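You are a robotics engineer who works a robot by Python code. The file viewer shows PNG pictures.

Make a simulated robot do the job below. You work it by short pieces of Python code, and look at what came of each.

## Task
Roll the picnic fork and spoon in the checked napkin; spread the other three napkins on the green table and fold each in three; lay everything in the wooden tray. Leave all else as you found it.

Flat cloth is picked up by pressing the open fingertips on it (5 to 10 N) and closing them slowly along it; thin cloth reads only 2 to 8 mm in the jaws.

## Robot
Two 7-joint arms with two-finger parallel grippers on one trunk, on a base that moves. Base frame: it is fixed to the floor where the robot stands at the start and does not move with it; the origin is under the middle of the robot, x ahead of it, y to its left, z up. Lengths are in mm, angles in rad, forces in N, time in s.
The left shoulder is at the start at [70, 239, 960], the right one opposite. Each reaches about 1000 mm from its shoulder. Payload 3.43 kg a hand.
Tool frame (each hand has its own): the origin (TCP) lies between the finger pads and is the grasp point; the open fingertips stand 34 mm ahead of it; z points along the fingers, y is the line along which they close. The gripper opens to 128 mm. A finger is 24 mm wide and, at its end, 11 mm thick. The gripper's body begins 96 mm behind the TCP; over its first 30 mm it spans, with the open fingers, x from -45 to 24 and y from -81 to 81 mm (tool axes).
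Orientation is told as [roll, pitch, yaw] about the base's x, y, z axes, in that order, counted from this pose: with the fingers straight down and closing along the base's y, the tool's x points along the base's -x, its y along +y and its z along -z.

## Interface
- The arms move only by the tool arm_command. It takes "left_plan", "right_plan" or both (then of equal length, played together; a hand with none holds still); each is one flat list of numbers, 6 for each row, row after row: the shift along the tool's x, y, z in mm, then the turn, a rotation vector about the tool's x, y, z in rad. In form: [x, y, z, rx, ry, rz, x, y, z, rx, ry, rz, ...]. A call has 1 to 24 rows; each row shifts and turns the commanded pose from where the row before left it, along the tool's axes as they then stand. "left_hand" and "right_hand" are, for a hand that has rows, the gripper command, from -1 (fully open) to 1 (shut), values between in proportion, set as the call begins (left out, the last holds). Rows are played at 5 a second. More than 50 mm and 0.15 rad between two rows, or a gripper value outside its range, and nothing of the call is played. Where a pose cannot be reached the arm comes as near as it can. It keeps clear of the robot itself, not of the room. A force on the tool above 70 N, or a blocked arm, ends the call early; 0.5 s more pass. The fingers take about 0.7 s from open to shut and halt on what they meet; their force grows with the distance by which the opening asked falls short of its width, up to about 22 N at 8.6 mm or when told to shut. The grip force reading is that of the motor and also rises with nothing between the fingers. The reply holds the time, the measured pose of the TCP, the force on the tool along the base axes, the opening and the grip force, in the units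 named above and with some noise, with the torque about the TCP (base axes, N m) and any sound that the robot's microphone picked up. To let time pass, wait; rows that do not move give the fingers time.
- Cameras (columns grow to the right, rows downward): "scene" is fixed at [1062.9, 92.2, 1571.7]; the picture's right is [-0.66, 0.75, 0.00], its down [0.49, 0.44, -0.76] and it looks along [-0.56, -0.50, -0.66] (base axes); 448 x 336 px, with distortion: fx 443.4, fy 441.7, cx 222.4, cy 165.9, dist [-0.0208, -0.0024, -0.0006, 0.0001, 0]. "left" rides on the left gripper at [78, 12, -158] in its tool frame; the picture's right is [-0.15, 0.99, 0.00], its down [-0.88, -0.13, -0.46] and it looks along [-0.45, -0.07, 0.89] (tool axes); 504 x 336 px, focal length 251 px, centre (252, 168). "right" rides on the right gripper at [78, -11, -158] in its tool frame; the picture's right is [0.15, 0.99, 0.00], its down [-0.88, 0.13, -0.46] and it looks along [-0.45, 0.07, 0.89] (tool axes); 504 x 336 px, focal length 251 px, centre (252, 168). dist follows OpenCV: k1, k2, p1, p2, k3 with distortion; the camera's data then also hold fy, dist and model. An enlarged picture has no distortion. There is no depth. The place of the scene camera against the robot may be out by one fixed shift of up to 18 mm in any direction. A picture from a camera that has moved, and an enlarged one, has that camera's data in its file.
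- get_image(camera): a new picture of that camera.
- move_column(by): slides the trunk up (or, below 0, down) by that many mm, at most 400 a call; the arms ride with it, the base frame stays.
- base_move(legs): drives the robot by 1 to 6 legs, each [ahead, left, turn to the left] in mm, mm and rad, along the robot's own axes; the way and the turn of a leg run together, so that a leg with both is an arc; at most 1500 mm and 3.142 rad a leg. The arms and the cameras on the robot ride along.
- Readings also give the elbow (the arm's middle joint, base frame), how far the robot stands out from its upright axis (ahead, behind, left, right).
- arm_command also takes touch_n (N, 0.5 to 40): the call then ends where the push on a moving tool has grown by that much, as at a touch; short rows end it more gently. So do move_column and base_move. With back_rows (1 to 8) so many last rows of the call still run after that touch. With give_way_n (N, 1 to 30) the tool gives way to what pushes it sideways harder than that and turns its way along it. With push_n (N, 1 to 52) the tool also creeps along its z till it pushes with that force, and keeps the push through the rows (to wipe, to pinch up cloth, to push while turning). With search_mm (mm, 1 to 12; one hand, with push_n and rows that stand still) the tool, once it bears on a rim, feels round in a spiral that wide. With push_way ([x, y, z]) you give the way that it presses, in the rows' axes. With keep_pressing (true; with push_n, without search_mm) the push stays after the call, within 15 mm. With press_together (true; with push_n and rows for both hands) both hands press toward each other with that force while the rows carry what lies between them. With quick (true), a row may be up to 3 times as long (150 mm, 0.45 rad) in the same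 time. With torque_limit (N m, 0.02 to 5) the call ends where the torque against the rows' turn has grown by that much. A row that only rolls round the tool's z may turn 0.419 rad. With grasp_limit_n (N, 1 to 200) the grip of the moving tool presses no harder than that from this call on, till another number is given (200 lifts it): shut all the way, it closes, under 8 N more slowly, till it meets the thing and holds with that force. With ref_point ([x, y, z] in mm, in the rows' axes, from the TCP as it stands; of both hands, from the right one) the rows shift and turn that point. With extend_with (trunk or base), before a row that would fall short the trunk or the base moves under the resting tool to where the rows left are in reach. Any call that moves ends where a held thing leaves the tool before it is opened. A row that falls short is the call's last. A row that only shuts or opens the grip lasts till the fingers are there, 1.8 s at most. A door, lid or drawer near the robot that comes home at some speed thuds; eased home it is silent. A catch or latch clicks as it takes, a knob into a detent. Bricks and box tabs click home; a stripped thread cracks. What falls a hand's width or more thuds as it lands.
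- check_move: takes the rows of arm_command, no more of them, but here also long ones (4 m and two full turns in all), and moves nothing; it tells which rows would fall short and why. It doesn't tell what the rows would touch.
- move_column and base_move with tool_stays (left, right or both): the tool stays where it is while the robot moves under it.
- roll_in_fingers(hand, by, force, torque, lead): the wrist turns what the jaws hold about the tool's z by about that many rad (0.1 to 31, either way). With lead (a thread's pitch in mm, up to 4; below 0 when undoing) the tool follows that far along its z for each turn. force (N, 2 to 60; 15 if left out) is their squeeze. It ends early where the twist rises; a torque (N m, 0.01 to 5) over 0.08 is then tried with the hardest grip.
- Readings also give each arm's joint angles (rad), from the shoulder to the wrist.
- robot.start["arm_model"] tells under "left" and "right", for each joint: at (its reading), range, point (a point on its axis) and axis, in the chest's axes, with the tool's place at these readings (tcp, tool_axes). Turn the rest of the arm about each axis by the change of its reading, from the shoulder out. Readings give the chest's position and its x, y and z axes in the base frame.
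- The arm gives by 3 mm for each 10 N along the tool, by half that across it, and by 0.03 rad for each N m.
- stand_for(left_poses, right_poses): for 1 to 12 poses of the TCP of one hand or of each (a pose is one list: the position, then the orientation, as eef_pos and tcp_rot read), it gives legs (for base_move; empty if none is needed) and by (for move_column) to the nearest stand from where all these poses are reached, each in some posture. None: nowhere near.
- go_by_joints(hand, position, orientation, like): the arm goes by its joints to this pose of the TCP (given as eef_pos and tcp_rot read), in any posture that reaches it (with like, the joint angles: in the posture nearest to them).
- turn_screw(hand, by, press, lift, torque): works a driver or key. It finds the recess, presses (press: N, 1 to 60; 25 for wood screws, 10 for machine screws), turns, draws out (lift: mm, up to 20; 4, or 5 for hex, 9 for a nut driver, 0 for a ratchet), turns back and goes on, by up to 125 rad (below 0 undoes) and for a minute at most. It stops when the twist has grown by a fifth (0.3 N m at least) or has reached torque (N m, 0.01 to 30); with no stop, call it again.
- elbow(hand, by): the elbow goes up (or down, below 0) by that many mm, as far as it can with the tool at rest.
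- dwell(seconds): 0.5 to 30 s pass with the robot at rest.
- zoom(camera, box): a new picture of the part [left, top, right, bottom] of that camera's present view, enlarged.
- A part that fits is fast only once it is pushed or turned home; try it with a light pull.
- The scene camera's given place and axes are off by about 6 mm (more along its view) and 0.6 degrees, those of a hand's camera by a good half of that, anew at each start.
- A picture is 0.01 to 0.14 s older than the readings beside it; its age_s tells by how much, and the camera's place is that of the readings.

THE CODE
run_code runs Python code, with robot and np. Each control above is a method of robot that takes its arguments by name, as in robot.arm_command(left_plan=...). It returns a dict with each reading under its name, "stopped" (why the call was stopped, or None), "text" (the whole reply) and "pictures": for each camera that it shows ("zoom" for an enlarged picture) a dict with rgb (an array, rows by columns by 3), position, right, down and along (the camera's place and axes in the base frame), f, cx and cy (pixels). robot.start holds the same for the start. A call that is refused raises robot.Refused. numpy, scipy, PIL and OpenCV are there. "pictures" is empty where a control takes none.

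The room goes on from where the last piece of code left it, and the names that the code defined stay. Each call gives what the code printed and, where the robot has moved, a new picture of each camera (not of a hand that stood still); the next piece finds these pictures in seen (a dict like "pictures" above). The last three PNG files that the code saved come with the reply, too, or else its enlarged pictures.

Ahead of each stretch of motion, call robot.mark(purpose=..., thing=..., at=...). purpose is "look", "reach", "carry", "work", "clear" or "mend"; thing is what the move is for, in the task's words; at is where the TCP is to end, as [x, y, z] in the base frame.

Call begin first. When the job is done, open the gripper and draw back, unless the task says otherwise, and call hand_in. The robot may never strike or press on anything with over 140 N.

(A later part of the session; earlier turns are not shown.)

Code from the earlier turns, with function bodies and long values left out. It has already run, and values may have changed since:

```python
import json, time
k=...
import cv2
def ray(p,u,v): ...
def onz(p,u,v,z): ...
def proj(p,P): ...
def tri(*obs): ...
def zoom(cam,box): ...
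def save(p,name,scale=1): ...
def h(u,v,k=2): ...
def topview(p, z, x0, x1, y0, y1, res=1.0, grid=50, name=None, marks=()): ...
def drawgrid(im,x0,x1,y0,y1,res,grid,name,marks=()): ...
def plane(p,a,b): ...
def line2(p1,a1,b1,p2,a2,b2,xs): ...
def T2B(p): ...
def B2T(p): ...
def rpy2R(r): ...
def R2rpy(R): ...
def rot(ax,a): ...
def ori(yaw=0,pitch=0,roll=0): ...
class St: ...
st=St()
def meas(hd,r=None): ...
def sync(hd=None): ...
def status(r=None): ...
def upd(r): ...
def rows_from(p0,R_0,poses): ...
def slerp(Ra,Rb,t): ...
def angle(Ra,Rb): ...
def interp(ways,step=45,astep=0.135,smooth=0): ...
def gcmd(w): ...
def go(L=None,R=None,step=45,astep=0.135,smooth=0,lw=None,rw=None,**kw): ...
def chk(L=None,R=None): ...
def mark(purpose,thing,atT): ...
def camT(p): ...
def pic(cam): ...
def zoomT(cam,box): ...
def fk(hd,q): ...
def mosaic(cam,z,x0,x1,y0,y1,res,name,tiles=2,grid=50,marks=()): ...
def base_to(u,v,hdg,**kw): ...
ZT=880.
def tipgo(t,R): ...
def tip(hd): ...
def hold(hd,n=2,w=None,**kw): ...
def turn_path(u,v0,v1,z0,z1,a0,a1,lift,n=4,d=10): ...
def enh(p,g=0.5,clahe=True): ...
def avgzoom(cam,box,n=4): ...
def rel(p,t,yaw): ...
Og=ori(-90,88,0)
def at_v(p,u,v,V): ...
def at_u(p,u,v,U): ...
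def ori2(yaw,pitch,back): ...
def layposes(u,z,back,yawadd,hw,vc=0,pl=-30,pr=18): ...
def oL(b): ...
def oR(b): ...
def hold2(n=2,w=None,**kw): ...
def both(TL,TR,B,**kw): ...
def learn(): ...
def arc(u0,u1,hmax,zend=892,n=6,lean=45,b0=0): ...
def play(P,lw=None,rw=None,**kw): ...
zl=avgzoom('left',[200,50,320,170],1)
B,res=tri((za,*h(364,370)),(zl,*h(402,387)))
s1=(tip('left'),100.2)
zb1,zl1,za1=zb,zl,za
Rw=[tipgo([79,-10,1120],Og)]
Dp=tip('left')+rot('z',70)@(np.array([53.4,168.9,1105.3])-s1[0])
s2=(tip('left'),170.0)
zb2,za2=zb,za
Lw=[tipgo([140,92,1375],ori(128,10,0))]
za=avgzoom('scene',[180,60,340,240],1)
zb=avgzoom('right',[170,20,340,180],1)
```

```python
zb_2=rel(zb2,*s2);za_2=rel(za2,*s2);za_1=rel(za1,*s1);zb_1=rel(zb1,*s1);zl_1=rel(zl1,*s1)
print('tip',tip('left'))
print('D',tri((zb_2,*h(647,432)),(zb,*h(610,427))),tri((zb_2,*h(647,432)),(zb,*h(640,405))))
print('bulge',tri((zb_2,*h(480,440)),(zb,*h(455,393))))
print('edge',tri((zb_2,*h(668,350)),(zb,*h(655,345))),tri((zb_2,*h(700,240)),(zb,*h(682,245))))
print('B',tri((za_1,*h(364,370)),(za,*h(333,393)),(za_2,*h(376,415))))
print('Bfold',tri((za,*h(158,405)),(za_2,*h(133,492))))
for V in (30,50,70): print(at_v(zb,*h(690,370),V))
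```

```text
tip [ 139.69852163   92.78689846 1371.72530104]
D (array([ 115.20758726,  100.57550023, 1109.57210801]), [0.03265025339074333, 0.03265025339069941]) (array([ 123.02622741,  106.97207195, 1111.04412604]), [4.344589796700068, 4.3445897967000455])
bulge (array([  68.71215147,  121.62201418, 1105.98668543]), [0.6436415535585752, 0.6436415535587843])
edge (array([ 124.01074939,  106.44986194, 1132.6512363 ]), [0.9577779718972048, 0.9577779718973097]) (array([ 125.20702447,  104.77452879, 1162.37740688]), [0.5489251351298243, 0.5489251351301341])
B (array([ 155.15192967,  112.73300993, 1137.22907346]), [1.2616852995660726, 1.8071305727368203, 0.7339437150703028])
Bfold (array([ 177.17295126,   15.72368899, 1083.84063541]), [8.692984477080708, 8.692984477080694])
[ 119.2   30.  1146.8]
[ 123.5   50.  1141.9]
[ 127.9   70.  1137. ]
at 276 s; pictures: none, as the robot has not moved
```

```python
Lw=[tipgo([140,100,1378],ori(140,45,0))]
mark('work','white napkin',Lw[0][0])
r=go(L=Lw,astep=0.08);status()
r=upd(robot.dwell(seconds=2.5))
za=avgzoom('scene',[170,60,330,240],1);save(enh(za,0.9),'a.png',2)
zb=avgzoom('right',[170,20,380,190],1);save(enh(zb,0.7),'b.png',2)
```

```text
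L T [ 121.   116.3 1399.4] rpy [ -0.1  44.9 139.8] w 2.3 F [ 2.7 -3.6 -2.6] gf 22.0 elb [ -82.  545. 1489.] q [ 2.35  0.8  -1.55  2.15 -1.33  1.16  0.79] cmd-err [ 0.6 -0.8  2.6]
R T [  79.7  -43.  1120.9] rpy [ -3.4  88.1 -93.1] w 40.2 F [0.1 0.3 0.1] gf 0.0 elb [ -80. -573. 1188.] q [ 1.26  1.05 -1.6   2.2  -0.05  0.41 -1.86] cmd-err [-0.7 -0.9  0.3]
t 278.4 base T [-378.   26.] -0.2 chest z 1261.0 stopped None
at 282 s; pictures: scene, left, a.png, b.png
```

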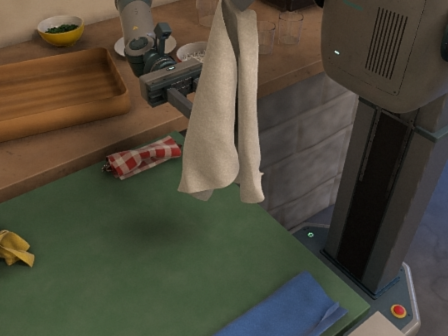

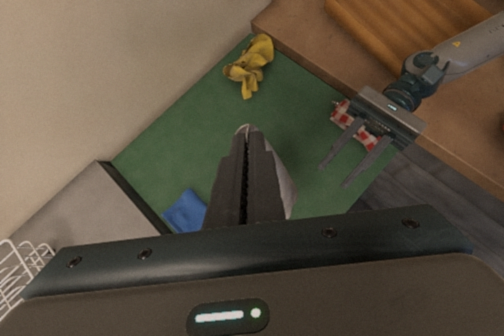

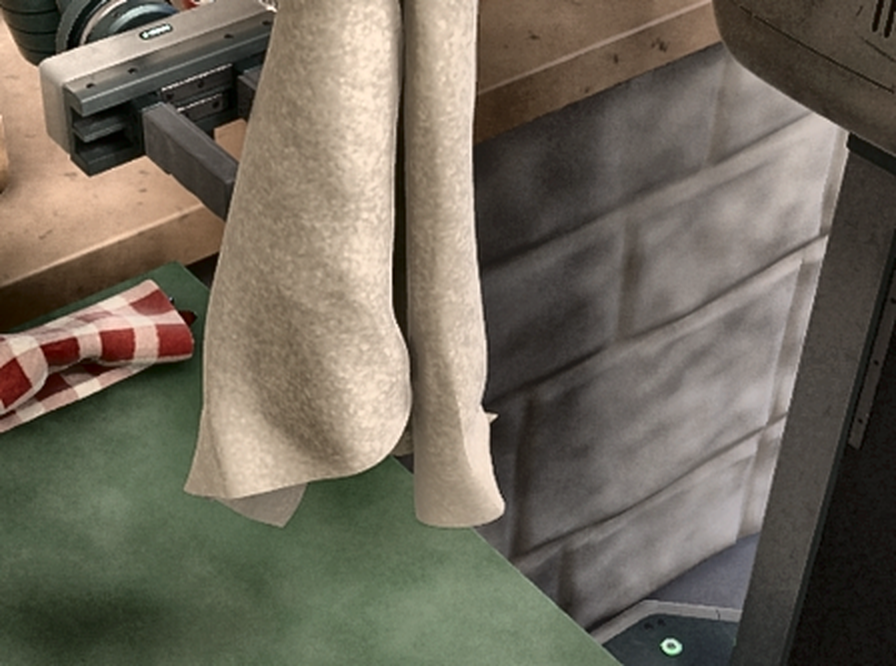

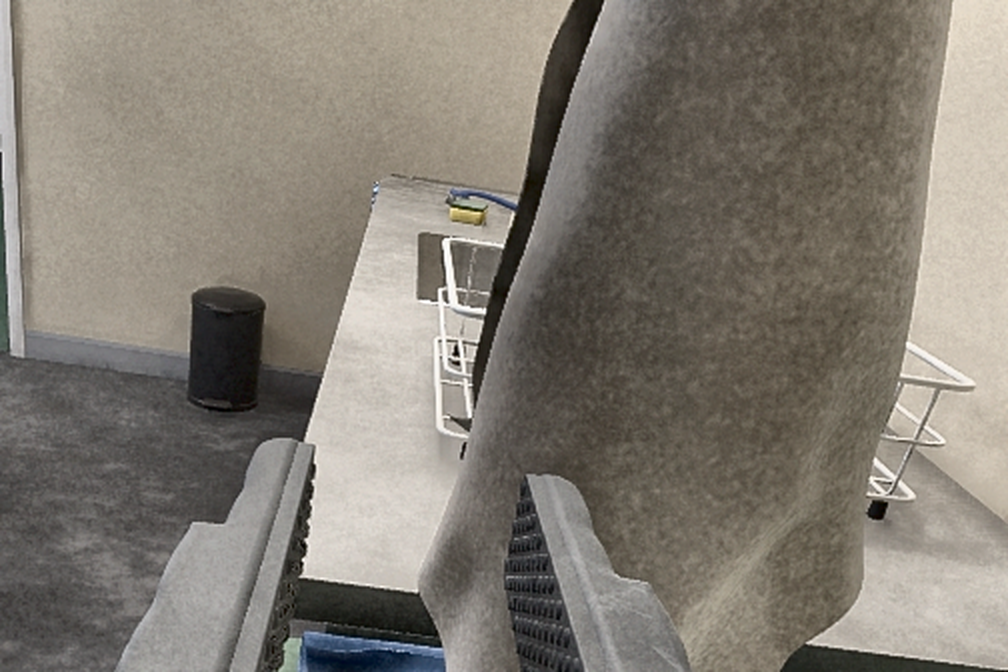

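```python
zb5=avgzoom('right',[245,60,315,150],2);save(enh(zb5,0.6),'b.png',2)
za5=avgzoom('scene',[225,140,280,210],2);save(enh(za5,0.9),'a.png',2)
print(tip('left'));print('D',tri((za,*h(498,416)),(zb,*h(447,417))))
```

```text
[ 139.39053907  101.00787952 1375.177004  ]
D (array([  91.60772622,  121.83764381, 1095.58436718]), [2.1681519316818525, 2.1681519316818303])
at 282 s; pictures: b.png, a.png
```

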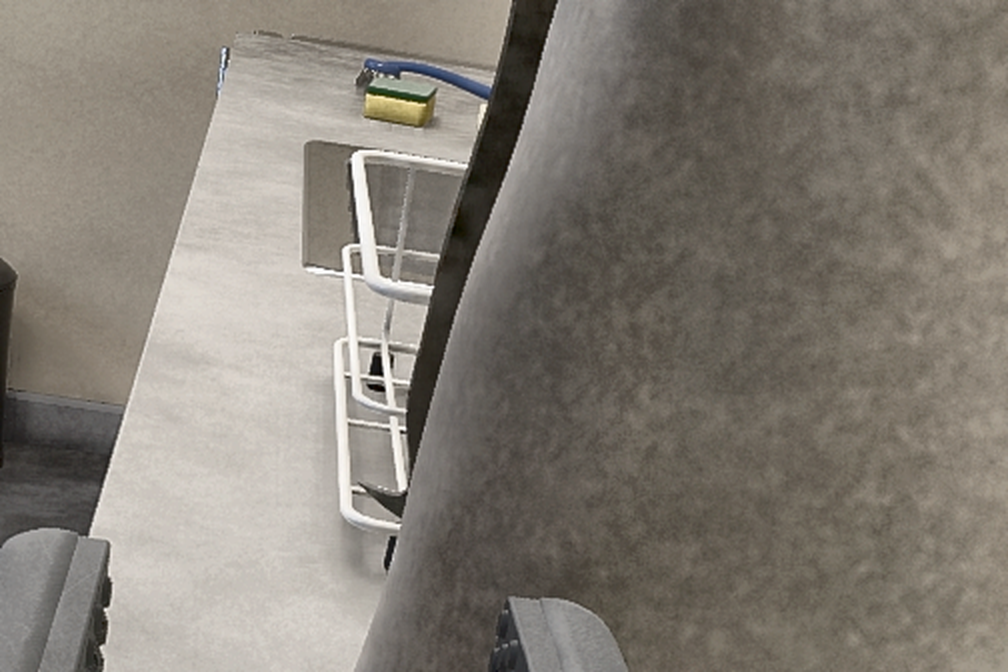

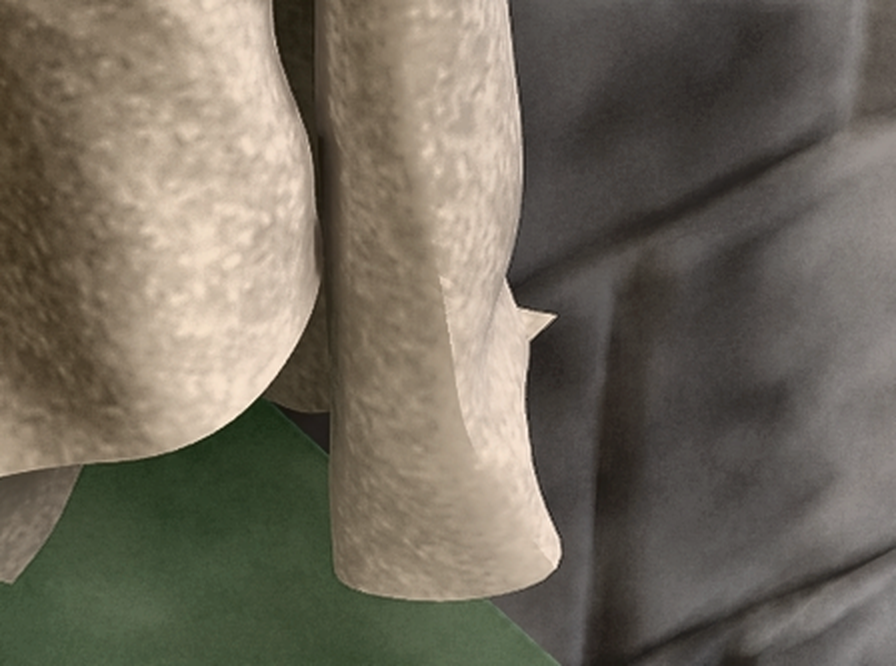

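```python
s3=(tip('left'),139.8);zb3,za3,zb5_,za5_=zb,za,zb5,za5
Lw=[tipgo([128,110,1378],ori(190,45,0))]
chk(L=Lw)
mark('reach','white napkin',[79,-34,1112])
r=go(L=Lw,R=[tipgo([79,0,1113],Og)],astep=0.07);status()
r=upd(robot.dwell(seconds=2))
za=avgzoom('scene',[170,60,330,240],1);save(enh(za,0.9),'a.png',2)
zb=avgzoom('right',[170,40,340,190],1);save(enh(zb,0.7),'b.png',2)
Dp=tip('left')+rot('z',50)@(np.array([91.6,121.8,1095.6])-s3[0]);print(Dp,proj(zb,Dp)*2,proj(za,Dp)*2)
```

```text
every row is in reach
L T [ 103.8  105.6 1399.2] rpy [  -0.5   45.2 -170.3] w 2.3 F [ 2.4 -2.3 -3. ] gf 22.1 elb [-106.  410. 1609.] q [ 2.62  0.43 -1.76  2.14 -1.39  1.51  1.79] cmd-err [0.5 0.2 2.8]
R T [  79.2  -33.4 1114. ] rpy [ -3.6  88.2 -93.3] w 40.2 F [1.9 0.4 0.7] gf 0.1 elb [ -72. -566. 1181.] q [ 1.24  1.02 -1.59  2.2  -0.05  0.39 -1.87] cmd-err [-0.2 -0.6  0.2]
t 285.2 base T [-378.   25.] -0.2 chest z 1261.6 stopped None
[  81.03903607   87.08439502 1095.66908539] [[490.43987938 404.6290089 ]] [[461.7664308 367.706023 ]]
at 288 s; pictures: scene, right, left, a.png, b.png
```

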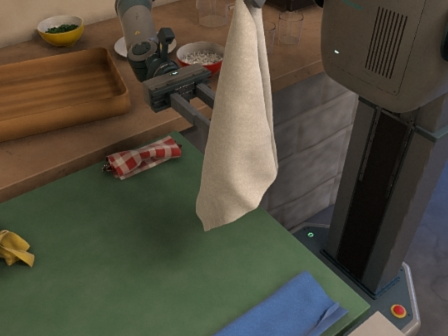

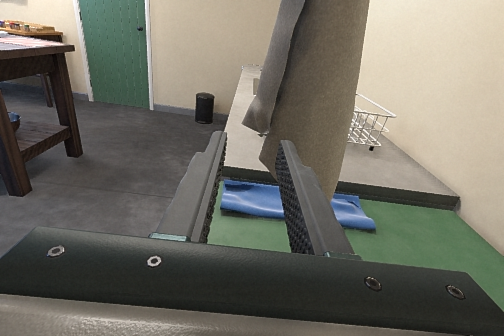

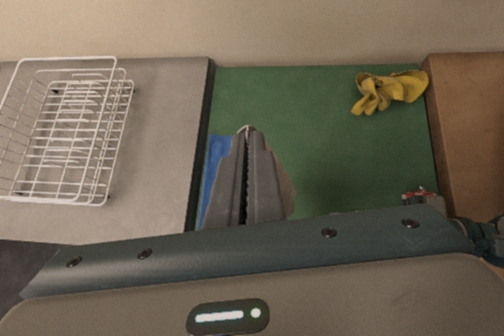

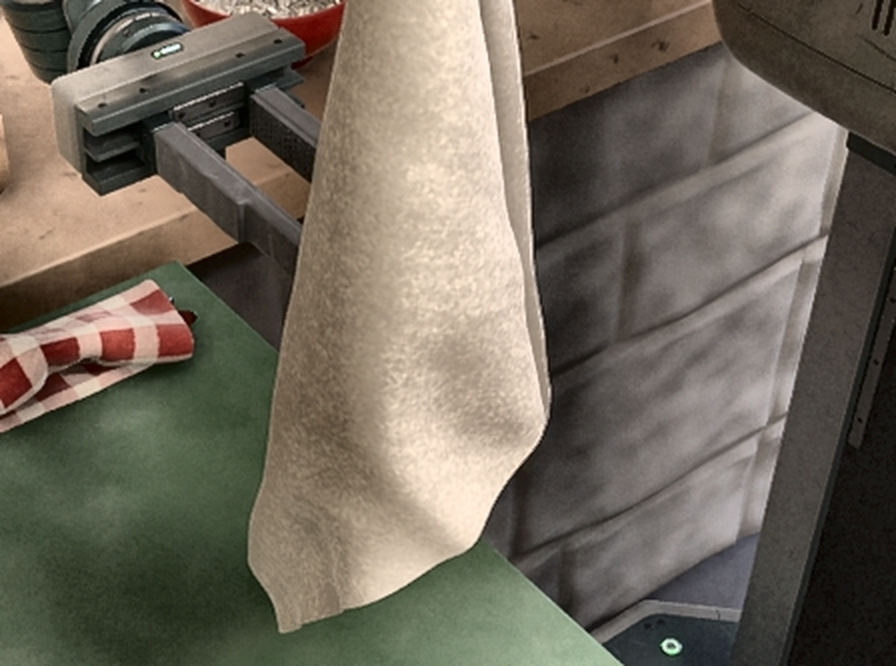

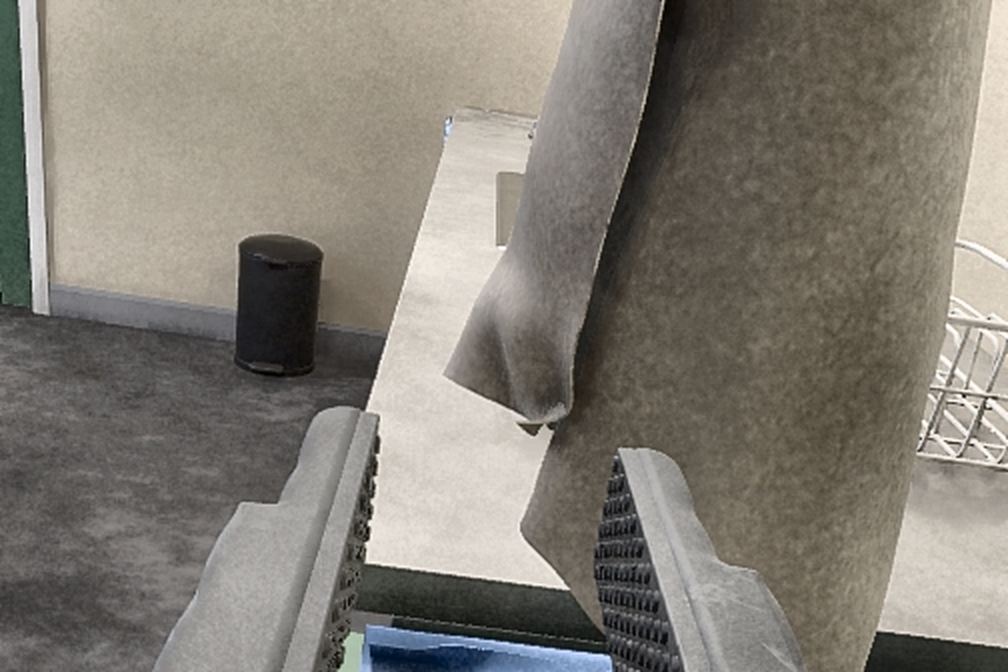

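```python
zA=avgzoom('right',[220,40,340,170],4)
mark('reach','white napkin',[88,-10,1126])
r=go(R=[tipgo([90,22,1126],Og)],step=15)
zB=avgzoom('right',[210,50,340,190],4)
def sweep(A,B,ds,win=9):
    "plane-sweep depth for picture A"
    ga=cv2.cvtColor(A['rgb'],cv2.COLOR_RGB2GRAY).astype(np.float32);gb=cv2.cvtColor(B['rgb'],cv2.COLOR_RGB2GRAY).astype(np.float32)
    hp=lambda g: cv2.GaussianBlur(g,(0,0),0.8)-cv2.GaussianBlur(g,(0,0),5)
    ga,gb=hp(ga),hp(gb);H,W=ga.shape
    u,v=np.meshgrid(np.arange(W),np.arange(H))
    D=np.array(A['along'])+((u-A['cx'])/A['f'])[...,None]*A['right']+((v-A['cy'])/A['f'])[...,None]*A['down']
    bl=lambda x: cv2.GaussianBlur(x,(0,0),win/2)
    best=np.full((H,W),-2.);dep=np.zeros((H,W));va=bl(ga*ga)
    for d in ds:
        uv=proj(B,(A['position']+d*D).reshape(-1,3)).astype(np.float32).reshape(H,W,2)
        w=cv2.remap(gb,uv[...,0],uv[...,1],cv2.INTER_LINEAR)
        n=bl(ga*w)/np.sqrt(va*bl(w*w)+1e-3);m=n>best;best[m]=n[m];dep[m]=d
    return A['position']+dep[...,None]*D,best
P,q=sweep(zA,zB,np.arange(200,420,1.5),12)
import matplotlib;matplotlib.use('Agg');import matplotlib.pyplot as plt
fig,ax=plt.subplots(1,3,figsize=(15,5))
ax[0].imshow(enh(zA,0.7));m=ax[1].imshow(np.where(q>0.55,P[...,1],np.nan),vmin=30,vmax=190,cmap='turbo');plt.colorbar(m)
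k=(q>0.65)&(abs(P[...,2]-1112)<12);ax[2].scatter(P[...,0][k],P[...,1][k],s=2);ax[2].set_xlim(40,200);ax[2].set_ylim(20,200);ax[2].set_aspect(1);ax[2].grid()
plt.tight_layout();plt.savefig('a.png',dpi=80);plt.close()
save(enh(zB,0.7),'b.png',2)
```

```text
Traceback (most recent call last):
  File "code90", line 20, in <module>
    import matplotlib;matplotlib.use('Agg');import matplotlib.pyplot as plt
    ^^^^^^^^^^^^^^^^^
ModuleNotFoundError: No module named 'matplotlib'
at 290 s; pictures: scene, right, 446_zoom.png, 447_zoom.png, 448_zoom.png
```

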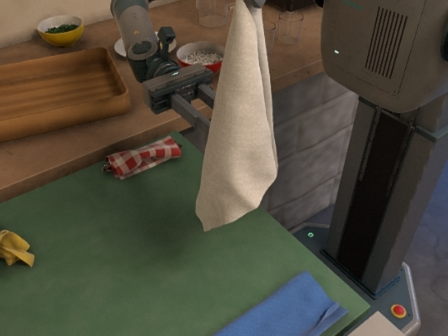

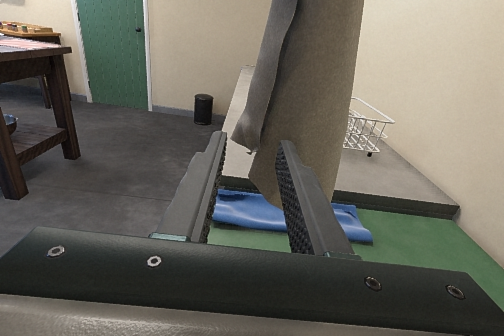

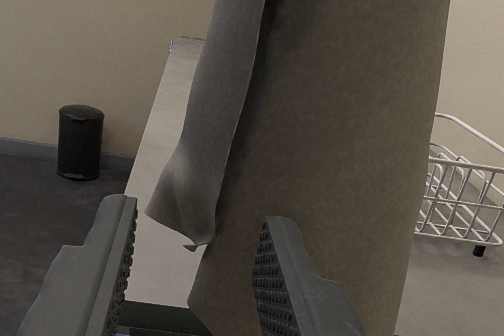

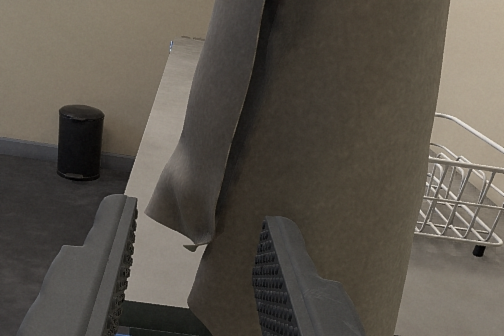

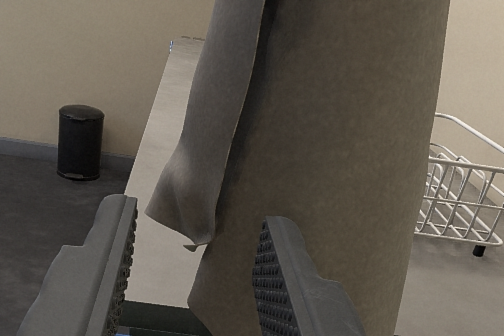

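```python
def showdepth(A,P,q,zs,name,axis=1,lo=30,hi=190,thr=0.55,box=(40,220,10,190)):
    c=cv2.applyColorMap(np.clip((P[...,axis]-lo)/(hi-lo)*255,0,255).astype(np.uint8),cv2.COLORMAP_TURBO)[...,::-1].copy();c[q<thr]=0
    sc=np.full((336,336,3),255,np.uint8);f=336/(box[1]-box[0])
    for g in range(int(box[0]),int(box[1]),20):
        cv2.line(sc,(int((g-box[0])*f),0),(int((g-box[0])*f),335),(220,220,220));cv2.putText(sc,str(g),(int((g-box[0])*f),332),0,0.33,(0,0,0))
    for g in range(int(box[2]),int(box[3]),20):
        cv2.line(sc,(0,335-int((g-box[2])*f)),(335,335-int((g-box[2])*f)),(220,220,220));cv2.putText(sc,str(g),(0,335-int((g-box[2])*f)),0,0.33,(0,0,0))
    for zz,col in zip(zs,[(255,0,0),(0,0,255),(0,150,0)]):
        k=(q>thr+0.05)&(abs(P[...,2]-zz)<8)
        for x,y in P[k][::2,:2]:
            i,j=335-int((y-box[2])*f),int((x-box[0])*f)
            if 0<=i<336 and 0<=j<336: sc[i,j]=col
    H=A['rgb'].shape[0]
    save(np.hstack([enh(A,0.7),c,sc[:H]]),name)
showdepth(zA,P,q,[1108,1150],'a.png')
save(enh(zB,0.7),'b.png',2);print(np.percentile(q,[25,50,75,90]))
```

```text
[0.2287063  0.4701141  0.72001781 0.906416  ]
at 290 s; pictures: a.png, b.png
```

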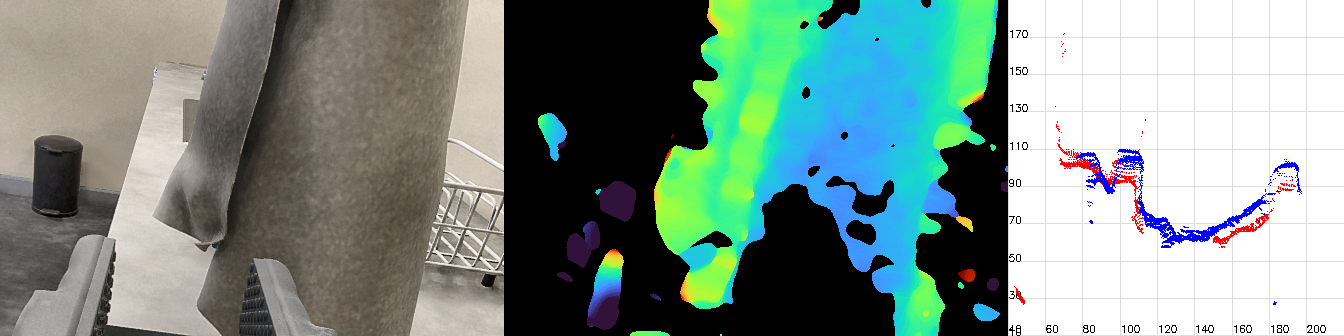

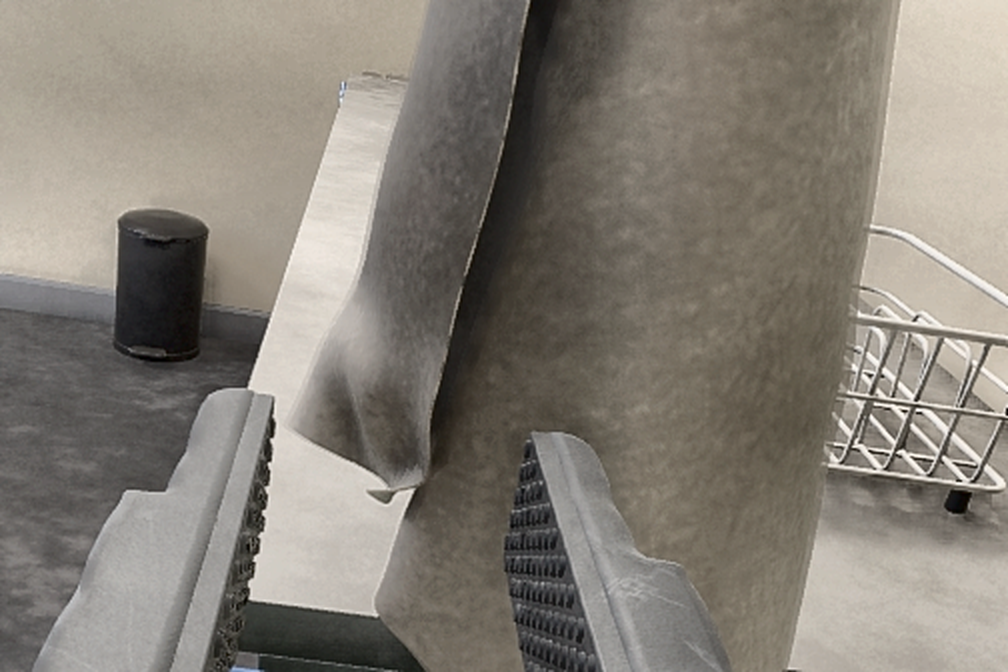

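```python
print(tri((zb,*h(572,400)),(zB,*h(429,470))),tri((zb,*h(517,423)),(zB,*h(366,491))),tri((zb,*h(444,375)),(zB,*h(288,428))))
Og2=ori(-84,88,0)
Rw=[tipgo([89,62,1110],Og2),tipgo([86,90,1110],Og2),tipgo([83,112,1110],Og2)]
mark('reach','white napkin',Rw[-1][0])
r=go(R=Rw[:2],step=[15,10],rw=27);status()
zC=avgzoom('right',[190,70,330,190],1);save(enh(zC,0.7),'a.png',2)
```

```text
(array([  99.63660127,   66.6218823 , 1107.07360479]), [0.5546104114516517, 0.5546104114515925]) (array([  87.69398455,   73.34758462, 1096.95674997]), [0.19346648725411505, 0.19346648725407606]) (array([  67.98285406,  105.79535756, 1095.48500964]), [0.004521894423784175, 0.004521894423820816])
L T [ 104.   106.7 1399.1] rpy [  -0.4   45.2 -170.3] w 2.3 F [ 2.5 -2.  -3.1] gf 22.0 elb [-106.  411. 1609.] q [ 2.62  0.43 -1.76  2.14 -1.39  1.51  1.79] cmd-err [ 0.3 -0.9  2.9]
R T [  90.1   57.8 1111.3] rpy [  3.3  88.  -80.7] w 27.2 F [ 1.3 -0.3  0. ] gf 0.0 elb [   5. -494. 1167.] q [ 1.28  0.78 -1.62  2.1  -0.1   0.34 -1.8 ] cmd-err [-0.6 -1.5 -0.1]
t 291.2 base T [-378.   26.] -0.2 chest z 1261.6 stopped None
at 292 s; pictures: scene, right, a.png
```

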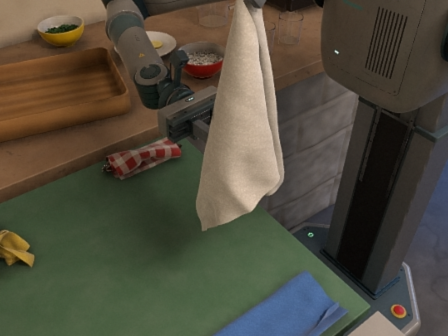

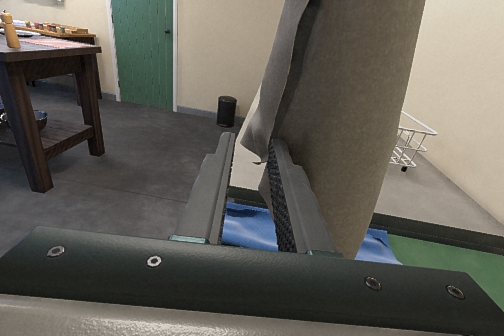

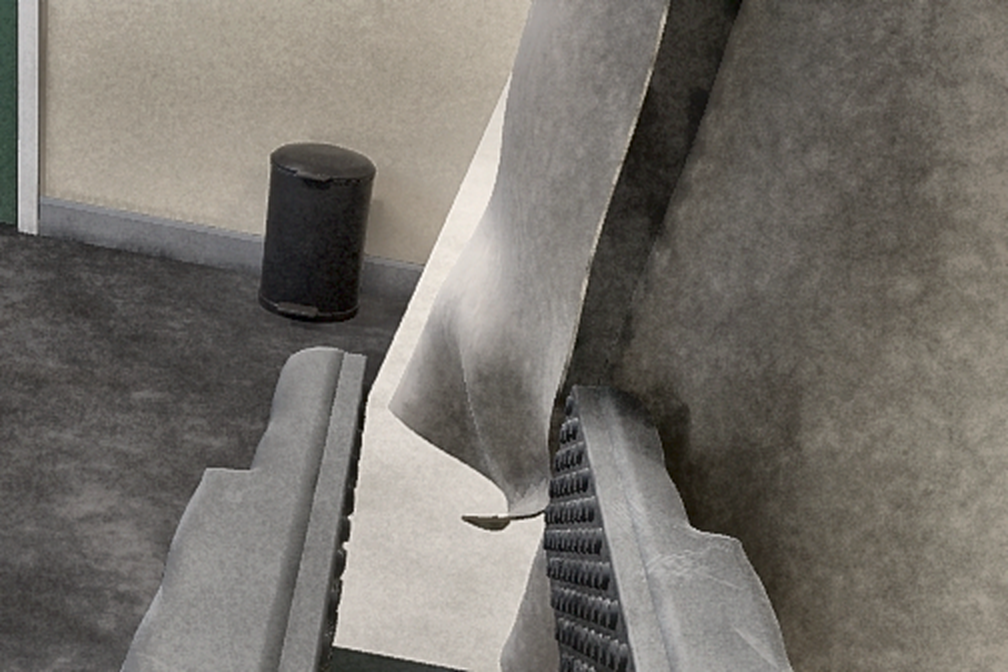

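```python
print(tip('right'))
print('tip',onz(zC,*h(462,518),1097),'fold',onz(zC,*h(389,407),1095.5),'edge',onz(zC,*h(548,505),1100))
pp,RR=meas('right')
for q in [onz(zC,*h(462,518),1097),onz(zC,*h(389,407),1095.5),onz(zC,*h(548,505),1100)]: print((RR.T@(q-pp)).round(1))
```

```text
[  86.58039989   91.5446768  1110.11915259]
tip [  89.6035551    90.03025679 1097.        ] fold [  72.43600428  129.55419734 1095.5       ] edge [ 102.01077511   93.58502032 1100.        ]
[-13.2   2.8  32.6]
[-13.2 -10.1  73.8]
[-10.1  15.5  34.8]
at 292 s; pictures: none, as the robot has not moved
```

```python
r=go(R=[tipgo([92,90,1109],Og2)]*2,rw=30)
zC=avgzoom('right',[190,70,330,190],1);save(enh(zC,0.7),'a.png',2);print(tip('right'))
```

```text
[  92.46778366   91.28526981 1108.48562643]
at 294 s; pictures: scene, right, a.png
```

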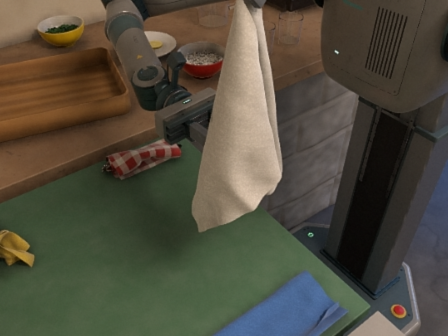

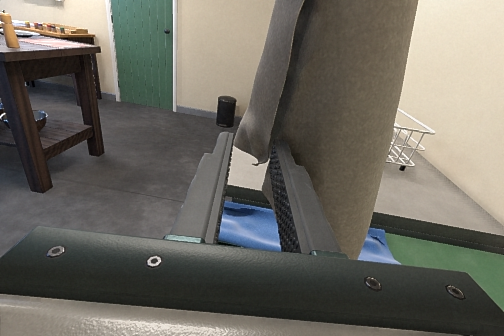

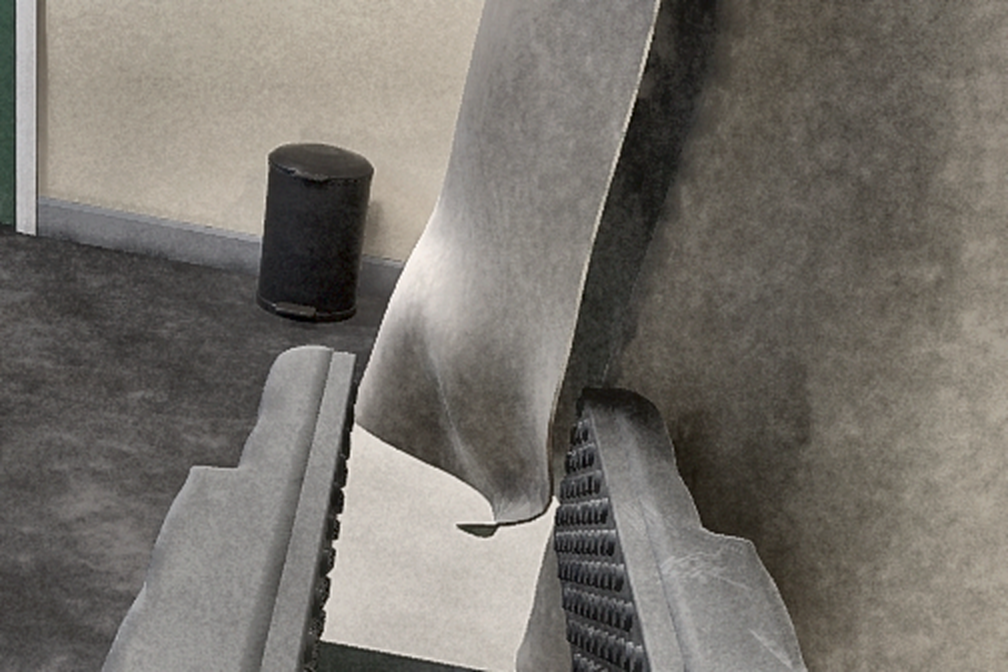

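```python
Og3=ori(-70,88,0)
mark('reach','white napkin',[92,80,1109])
r=go(R=[tipgo([89,100,1108],ori(-77,88,0)),tipgo([81,113,1108],Og3)],step=7)
zC=avgzoom('right',[190,70,330,200],1);save(enh(zC,0.7),'a.png',2);print(tip('right'))
```

```text
[  81.9540791   114.6637733  1108.15244784]
at 296 s; pictures: scene, right, a.png
```

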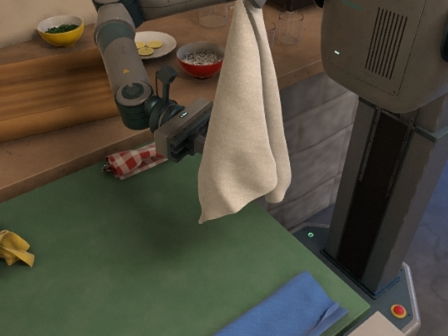

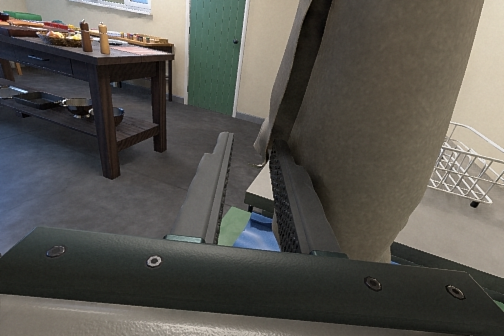

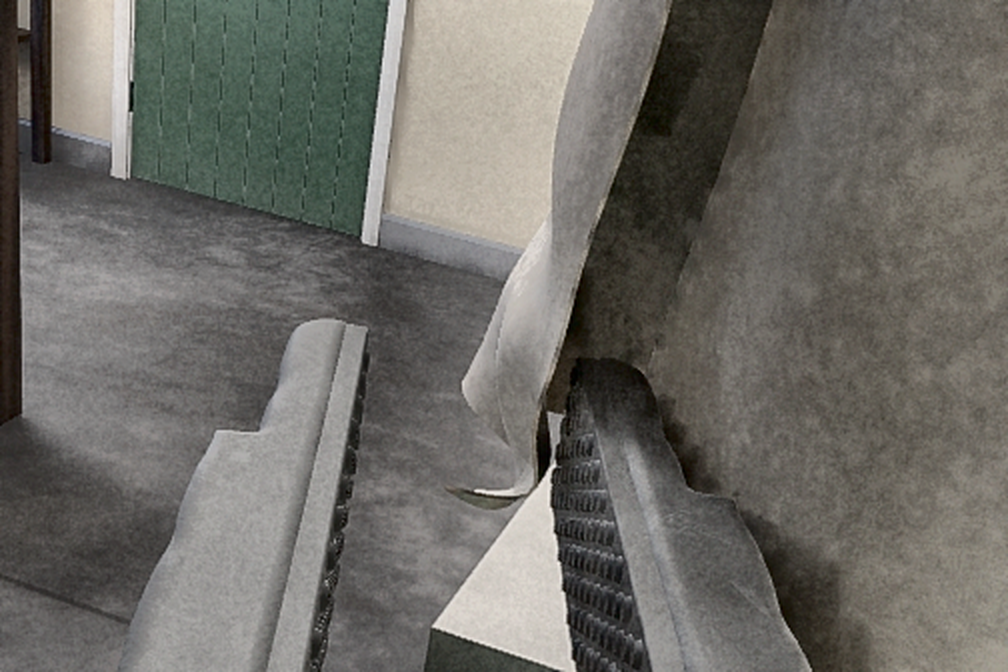

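```python
pp,RR=meas('right')
for zz in (1093,1096,1099):
    print(zz,[(RR.T@(onz(zC,*h(*q),zz)-pp)).round(1) for q in [(447,487),(535,490),(462,388)]])
zl=avgzoom('left',[200,110,380,260],2);save(enh(zl,0.8),'a.png',2)
za=avgzoom('scene',[150,80,310,240],1);save(enh(za,0.9),'b.png',2)
```

```text
1093 [array([-15.2,  -0.3,  32.4]), array([-15.1,  14.4,  35.5]), array([-13.7,   1.9,  72.9])]
1096 [array([-12.4,  -0.7,  26.6]), array([-12.4,  13.6,  29.6]), array([-11. ,   1.5,  66. ])]
1099 [array([-9.6, -1. , 20.9]), array([-9.6, 12.8, 23.8]), array([-8.2,  1.1, 59. ])]
at 296 s; pictures: a.png, b.png
```

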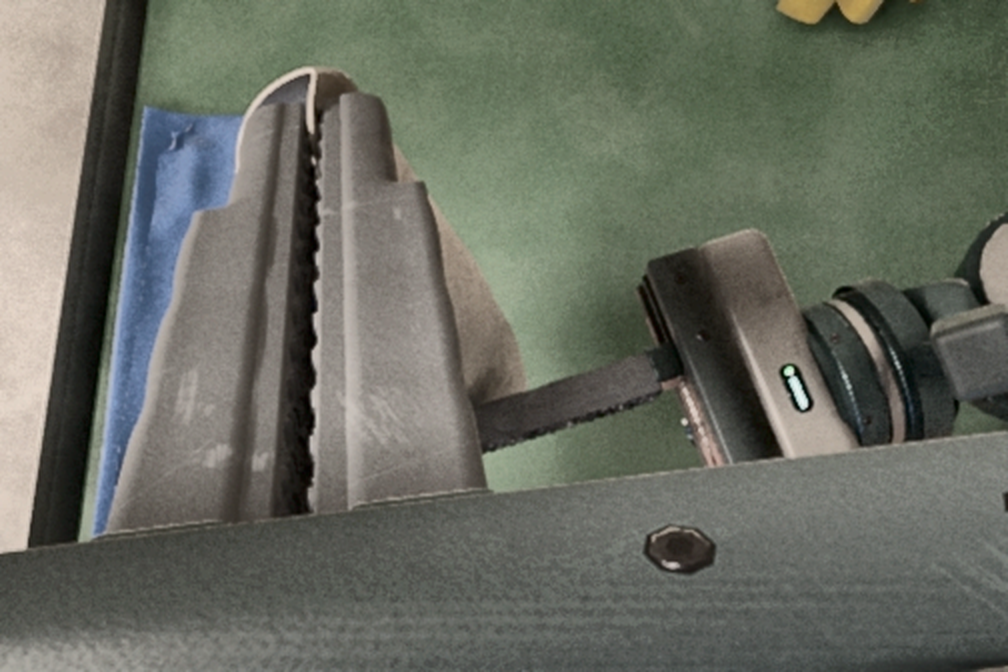

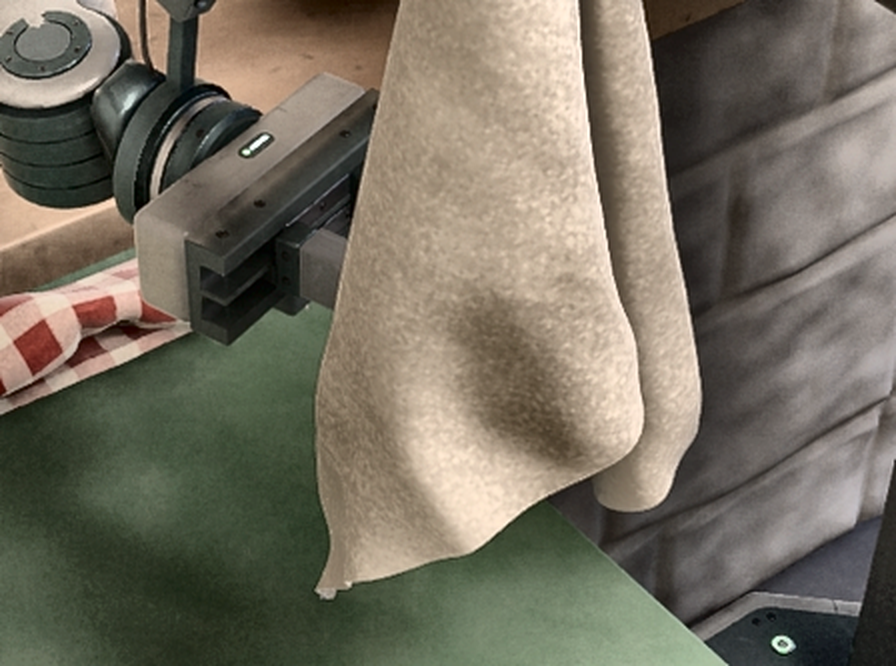

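```python
r=go(R=[tipgo([80,115,1128],Og3),tipgo([78,119,1107],Og3)],step=10)
zC=avgzoom('right',[190,70,330,210],1);save(enh(zC,0.7),'a.png',2);print(tip('right'))
```

```text
[  78.39382018  119.9352536  1107.15472912]
at 298 s; pictures: scene, right, a.png
```

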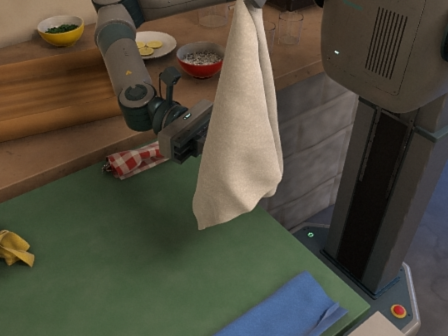

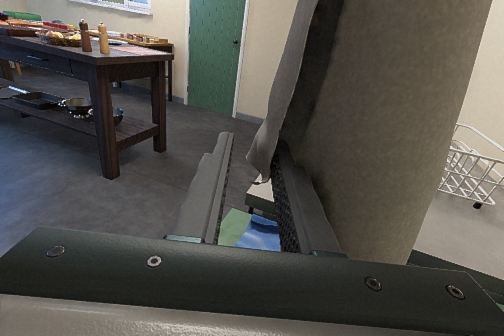

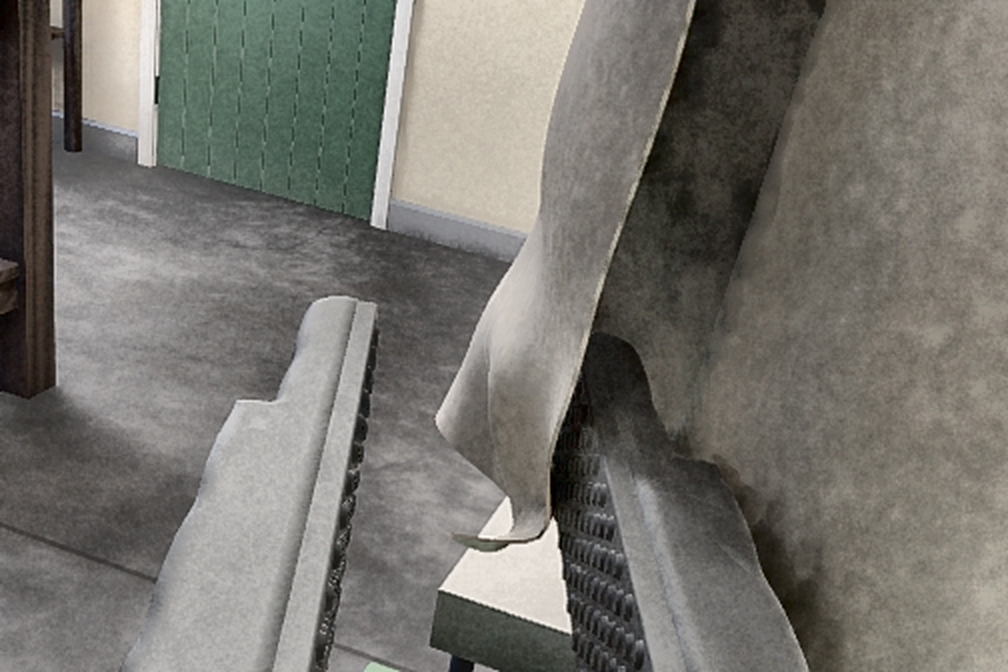

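```python
pp,RR=meas('right');print([(RR.T@(onz(zC,*h(*q),1095)-pp)).round(1) for q in [(453,537),(547,530)]])
r=go(R=[tipgo([84,121,1107],Og3)]*3,rw=0);status()
print(np.linalg.norm(tip('left')-tip('right')))
Lw=[tipgo([110,130,1340],ori(212,22,0)),tipgo([88,145,1292],ori(242,-8,0)),tipgo([70,132,1240],ori(270,-35,0))]
Rw=[tipgo([80,20,1117],ori(-80,66,0)),tipgo([75,-80,1165],ori(-90,42,0)),tipgo([70,-132,1240],ori(-90,18,0))]
mark('work','white napkin',Lw[-1][0])
r=go(L=Lw,R=Rw,step=30,astep=0.13,smooth=1);status()
time.sleep(1.5)
za=avgzoom('scene',[130,0,400,260],1);save(enh(za,0.8,False),'a.png',2)
```

```text
[array([-13.4,   0.4,  -0.2]), array([-13.3,  15.1,   5.4])]
L T [ 104.1  107.  1399. ] rpy [  -0.4   45.1 -170.3] w 2.3 F [ 2.6 -2.4 -2.5] gf 21.8 elb [-106.  411. 1609.] q [ 2.62  0.43 -1.76  2.14 -1.39  1.51  1.79] cmd-err [ 0.2 -1.2  3. ]
R T [  95.3   91.  1108.3] rpy [  2.6  88.  -67.3] w 1.8 F [ 0.3 -0.5  1. ] gf 22.0 elb [  49. -440. 1179.] q [ 1.35  0.62 -1.67  1.88 -0.09  0.64 -1.79] cmd-err [ 0.3 -1.9 -0.1]
t 298.4 base T [-378.   26.] -0.2 chest z 1261.4 stopped None
271.75027957463504
L T [  69.8  152.4 1264.9] rpy [ -0.1 -35.3 -89.9] w 2.2 F [ 1.8 -2.5 -1.1] gf 21.8 elb [-102.  584. 1453.] q [ 2.36  0.92 -1.96  2.16 -0.76  0.99  2.62] cmd-err [ 0.2 -0.9  3. ]
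R T [  71.7 -141.1 1272.6] rpy [ -0.3  18.1 -90.1] w 1.8 F [-0.5  0.1  0.1] gf 22.1 elb [-114. -498. 1521.] q [ 2.55  0.78 -2.13  2.09 -0.75  1.17 -0.53] cmd-err [-1.7 -1.4 -0.3]
t 303.0 base T [-378.   26.] -0.2 chest z 1260.5 stopped None
at 304 s; pictures: scene, right, left, a.png
```

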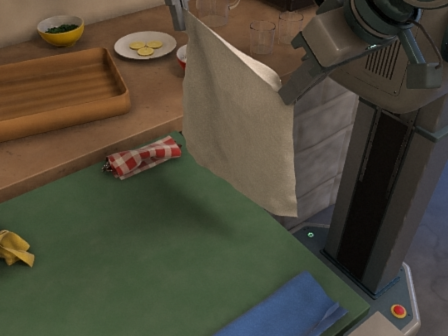

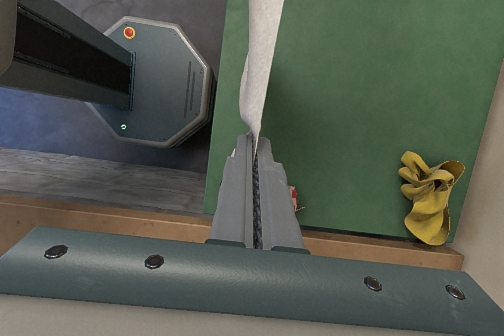

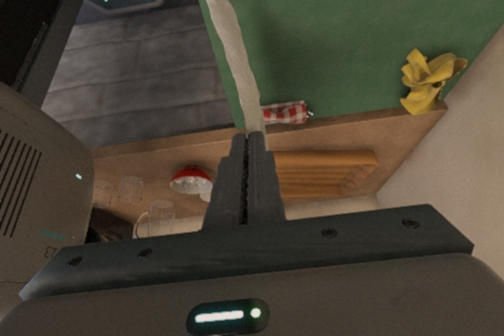

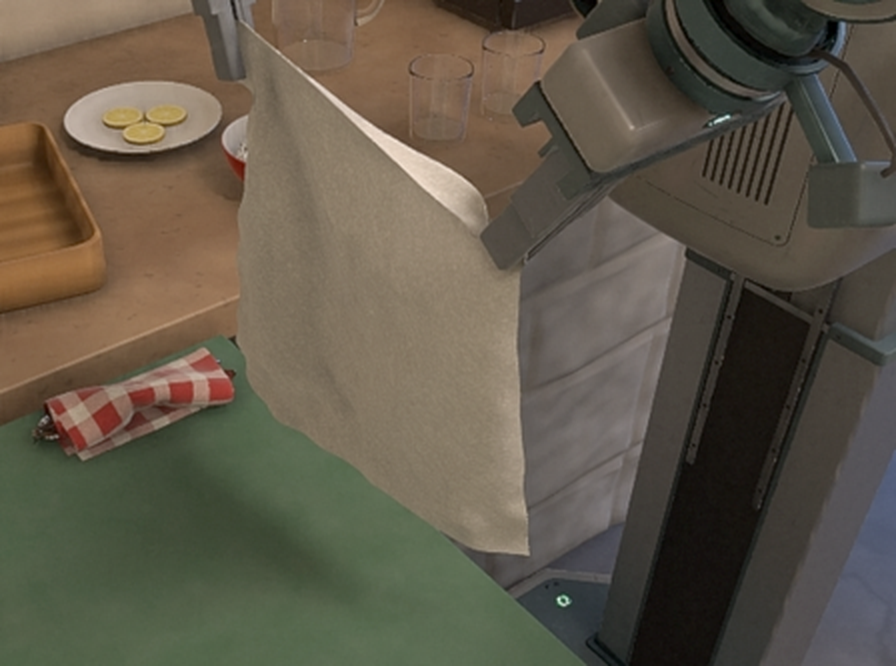

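```python
for q in [(248,385),(528,556)]: print(q,at_u(za,*h(*q),66))
seq=[layposes(-15,1215,8,0,134),layposes(-25,1070,15,0,135),layposes(60,975,22,5,135),layposes(180,920,22,12,135),layposes(308,895,20,20,135)]
mark('work','white napkin',seq[-1][0][0])
r=go(L=[q[0] for q in seq],R=[q[1] for q in seq],step=[30,35,30,28,22],smooth=1);status()
za=avgzoom('scene',[80,120,380,336],1);save(enh(za,0.8,False),'a.png',2)
```

```text
(248, 385) [  66.  -158.9  948.3]
(528, 556) [  66.   184.9 1029.9]
L T [311.9 152.4 921.5] rpy [-20.2 -21.4 -61.1] w 2.2 F [ 0.4 -2.1 -0.7] gf 22.4 elb [  83.  433. 1273.] q [ 1.64  0.48 -2.11  1.25 -0.76  0.97  2.41] cmd-err [ 0.7 -1.4  3.2]
R T [ 316.1 -142.   926.5] rpy [ -19.3   10.4 -114.6] w 1.8 F [-0.4 -0.1  0.4] gf 22.3 elb [  93. -367. 1277.] q [ 1.65  0.42 -2.11  1.13 -0.86  1.2  -0.71] cmd-err [-0.5 -2.9  0.1]
t 309.1 base T [-378.   26.] -0.2 chest z 1261.1 stopped None
at 309 s; pictures: scene, right, left, a.png
```

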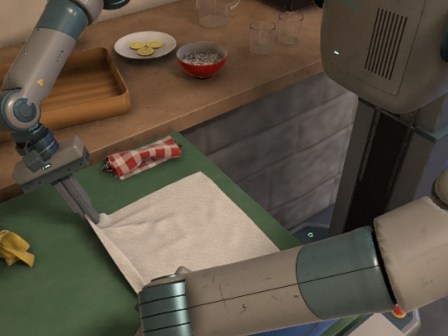

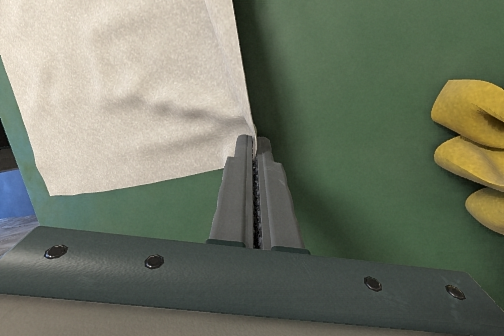

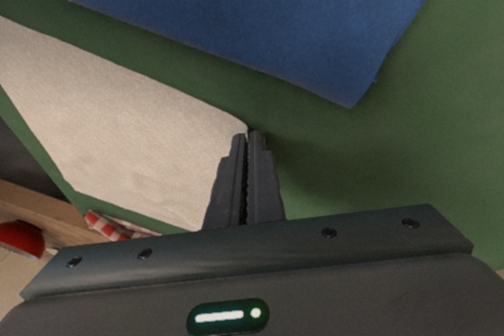

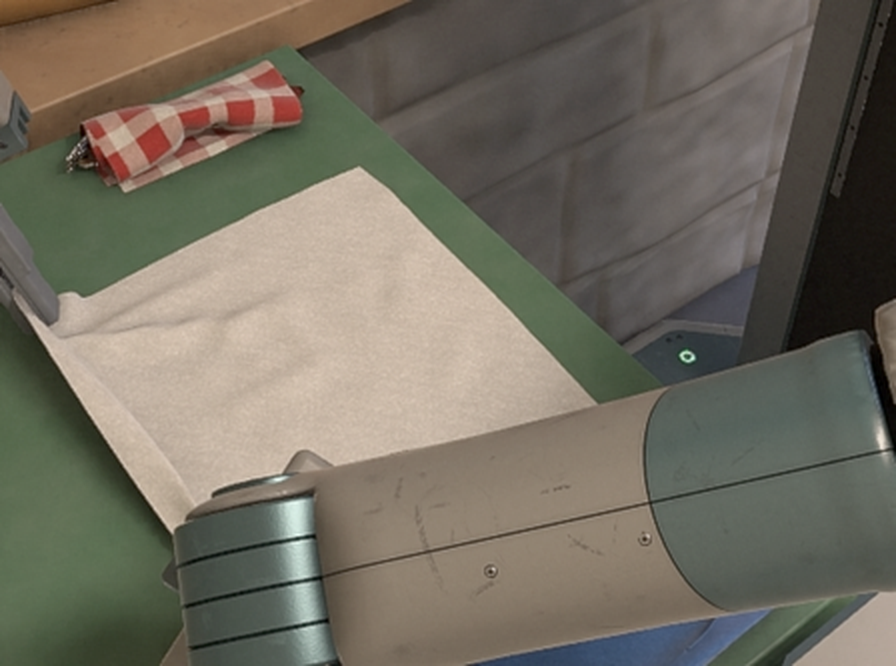

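```python
mark('clear','white napkin',[330,190,990])
a,b=layposes(308,895,20,20,135)
r=go(L=[a]*2,R=[b]*2,lw=18,rw=18)
a2,b2=layposes(335,906,20,20,150);a3,b3=layposes(325,975,8,5,165)
r=go(L=[a2,a3],R=[b2,b3],step=[12,25]);status()
a=mosaic('right',ZT+1,-20,420,-230,230,0.7,'a.png',tiles=2)
zl=avgzoom('left',[0,0,400,230],1);save(zl,'b.png',2)
```

```text
L T [ 328.   182.8 1001.3] rpy [ -8.9 -29.  -80.6] w 18.2 F [ 1.3 -1.7 -0.9] gf 0.1 elb [  63.  470. 1305.] q [ 1.72  0.58 -2.02  1.29 -0.81  1.05  2.12] cmd-err [-0.3 -0.9  3.1]
R T [ 330.2 -174.3 1007. ] rpy [ -8.2  17.3 -97.4] w 17.8 F [-0.3  0.5  0. ] gf 0.0 elb [  68. -412. 1325.] q [ 1.78  0.54 -2.06  1.25 -0.93  1.18 -0.96] cmd-err [-1.6 -1.2  0.1]
t 312.7 base T [-378.   25.] -0.2 chest z 1260.8 stopped None
at 313 s; pictures: scene, right, left, a.png, b.png
```

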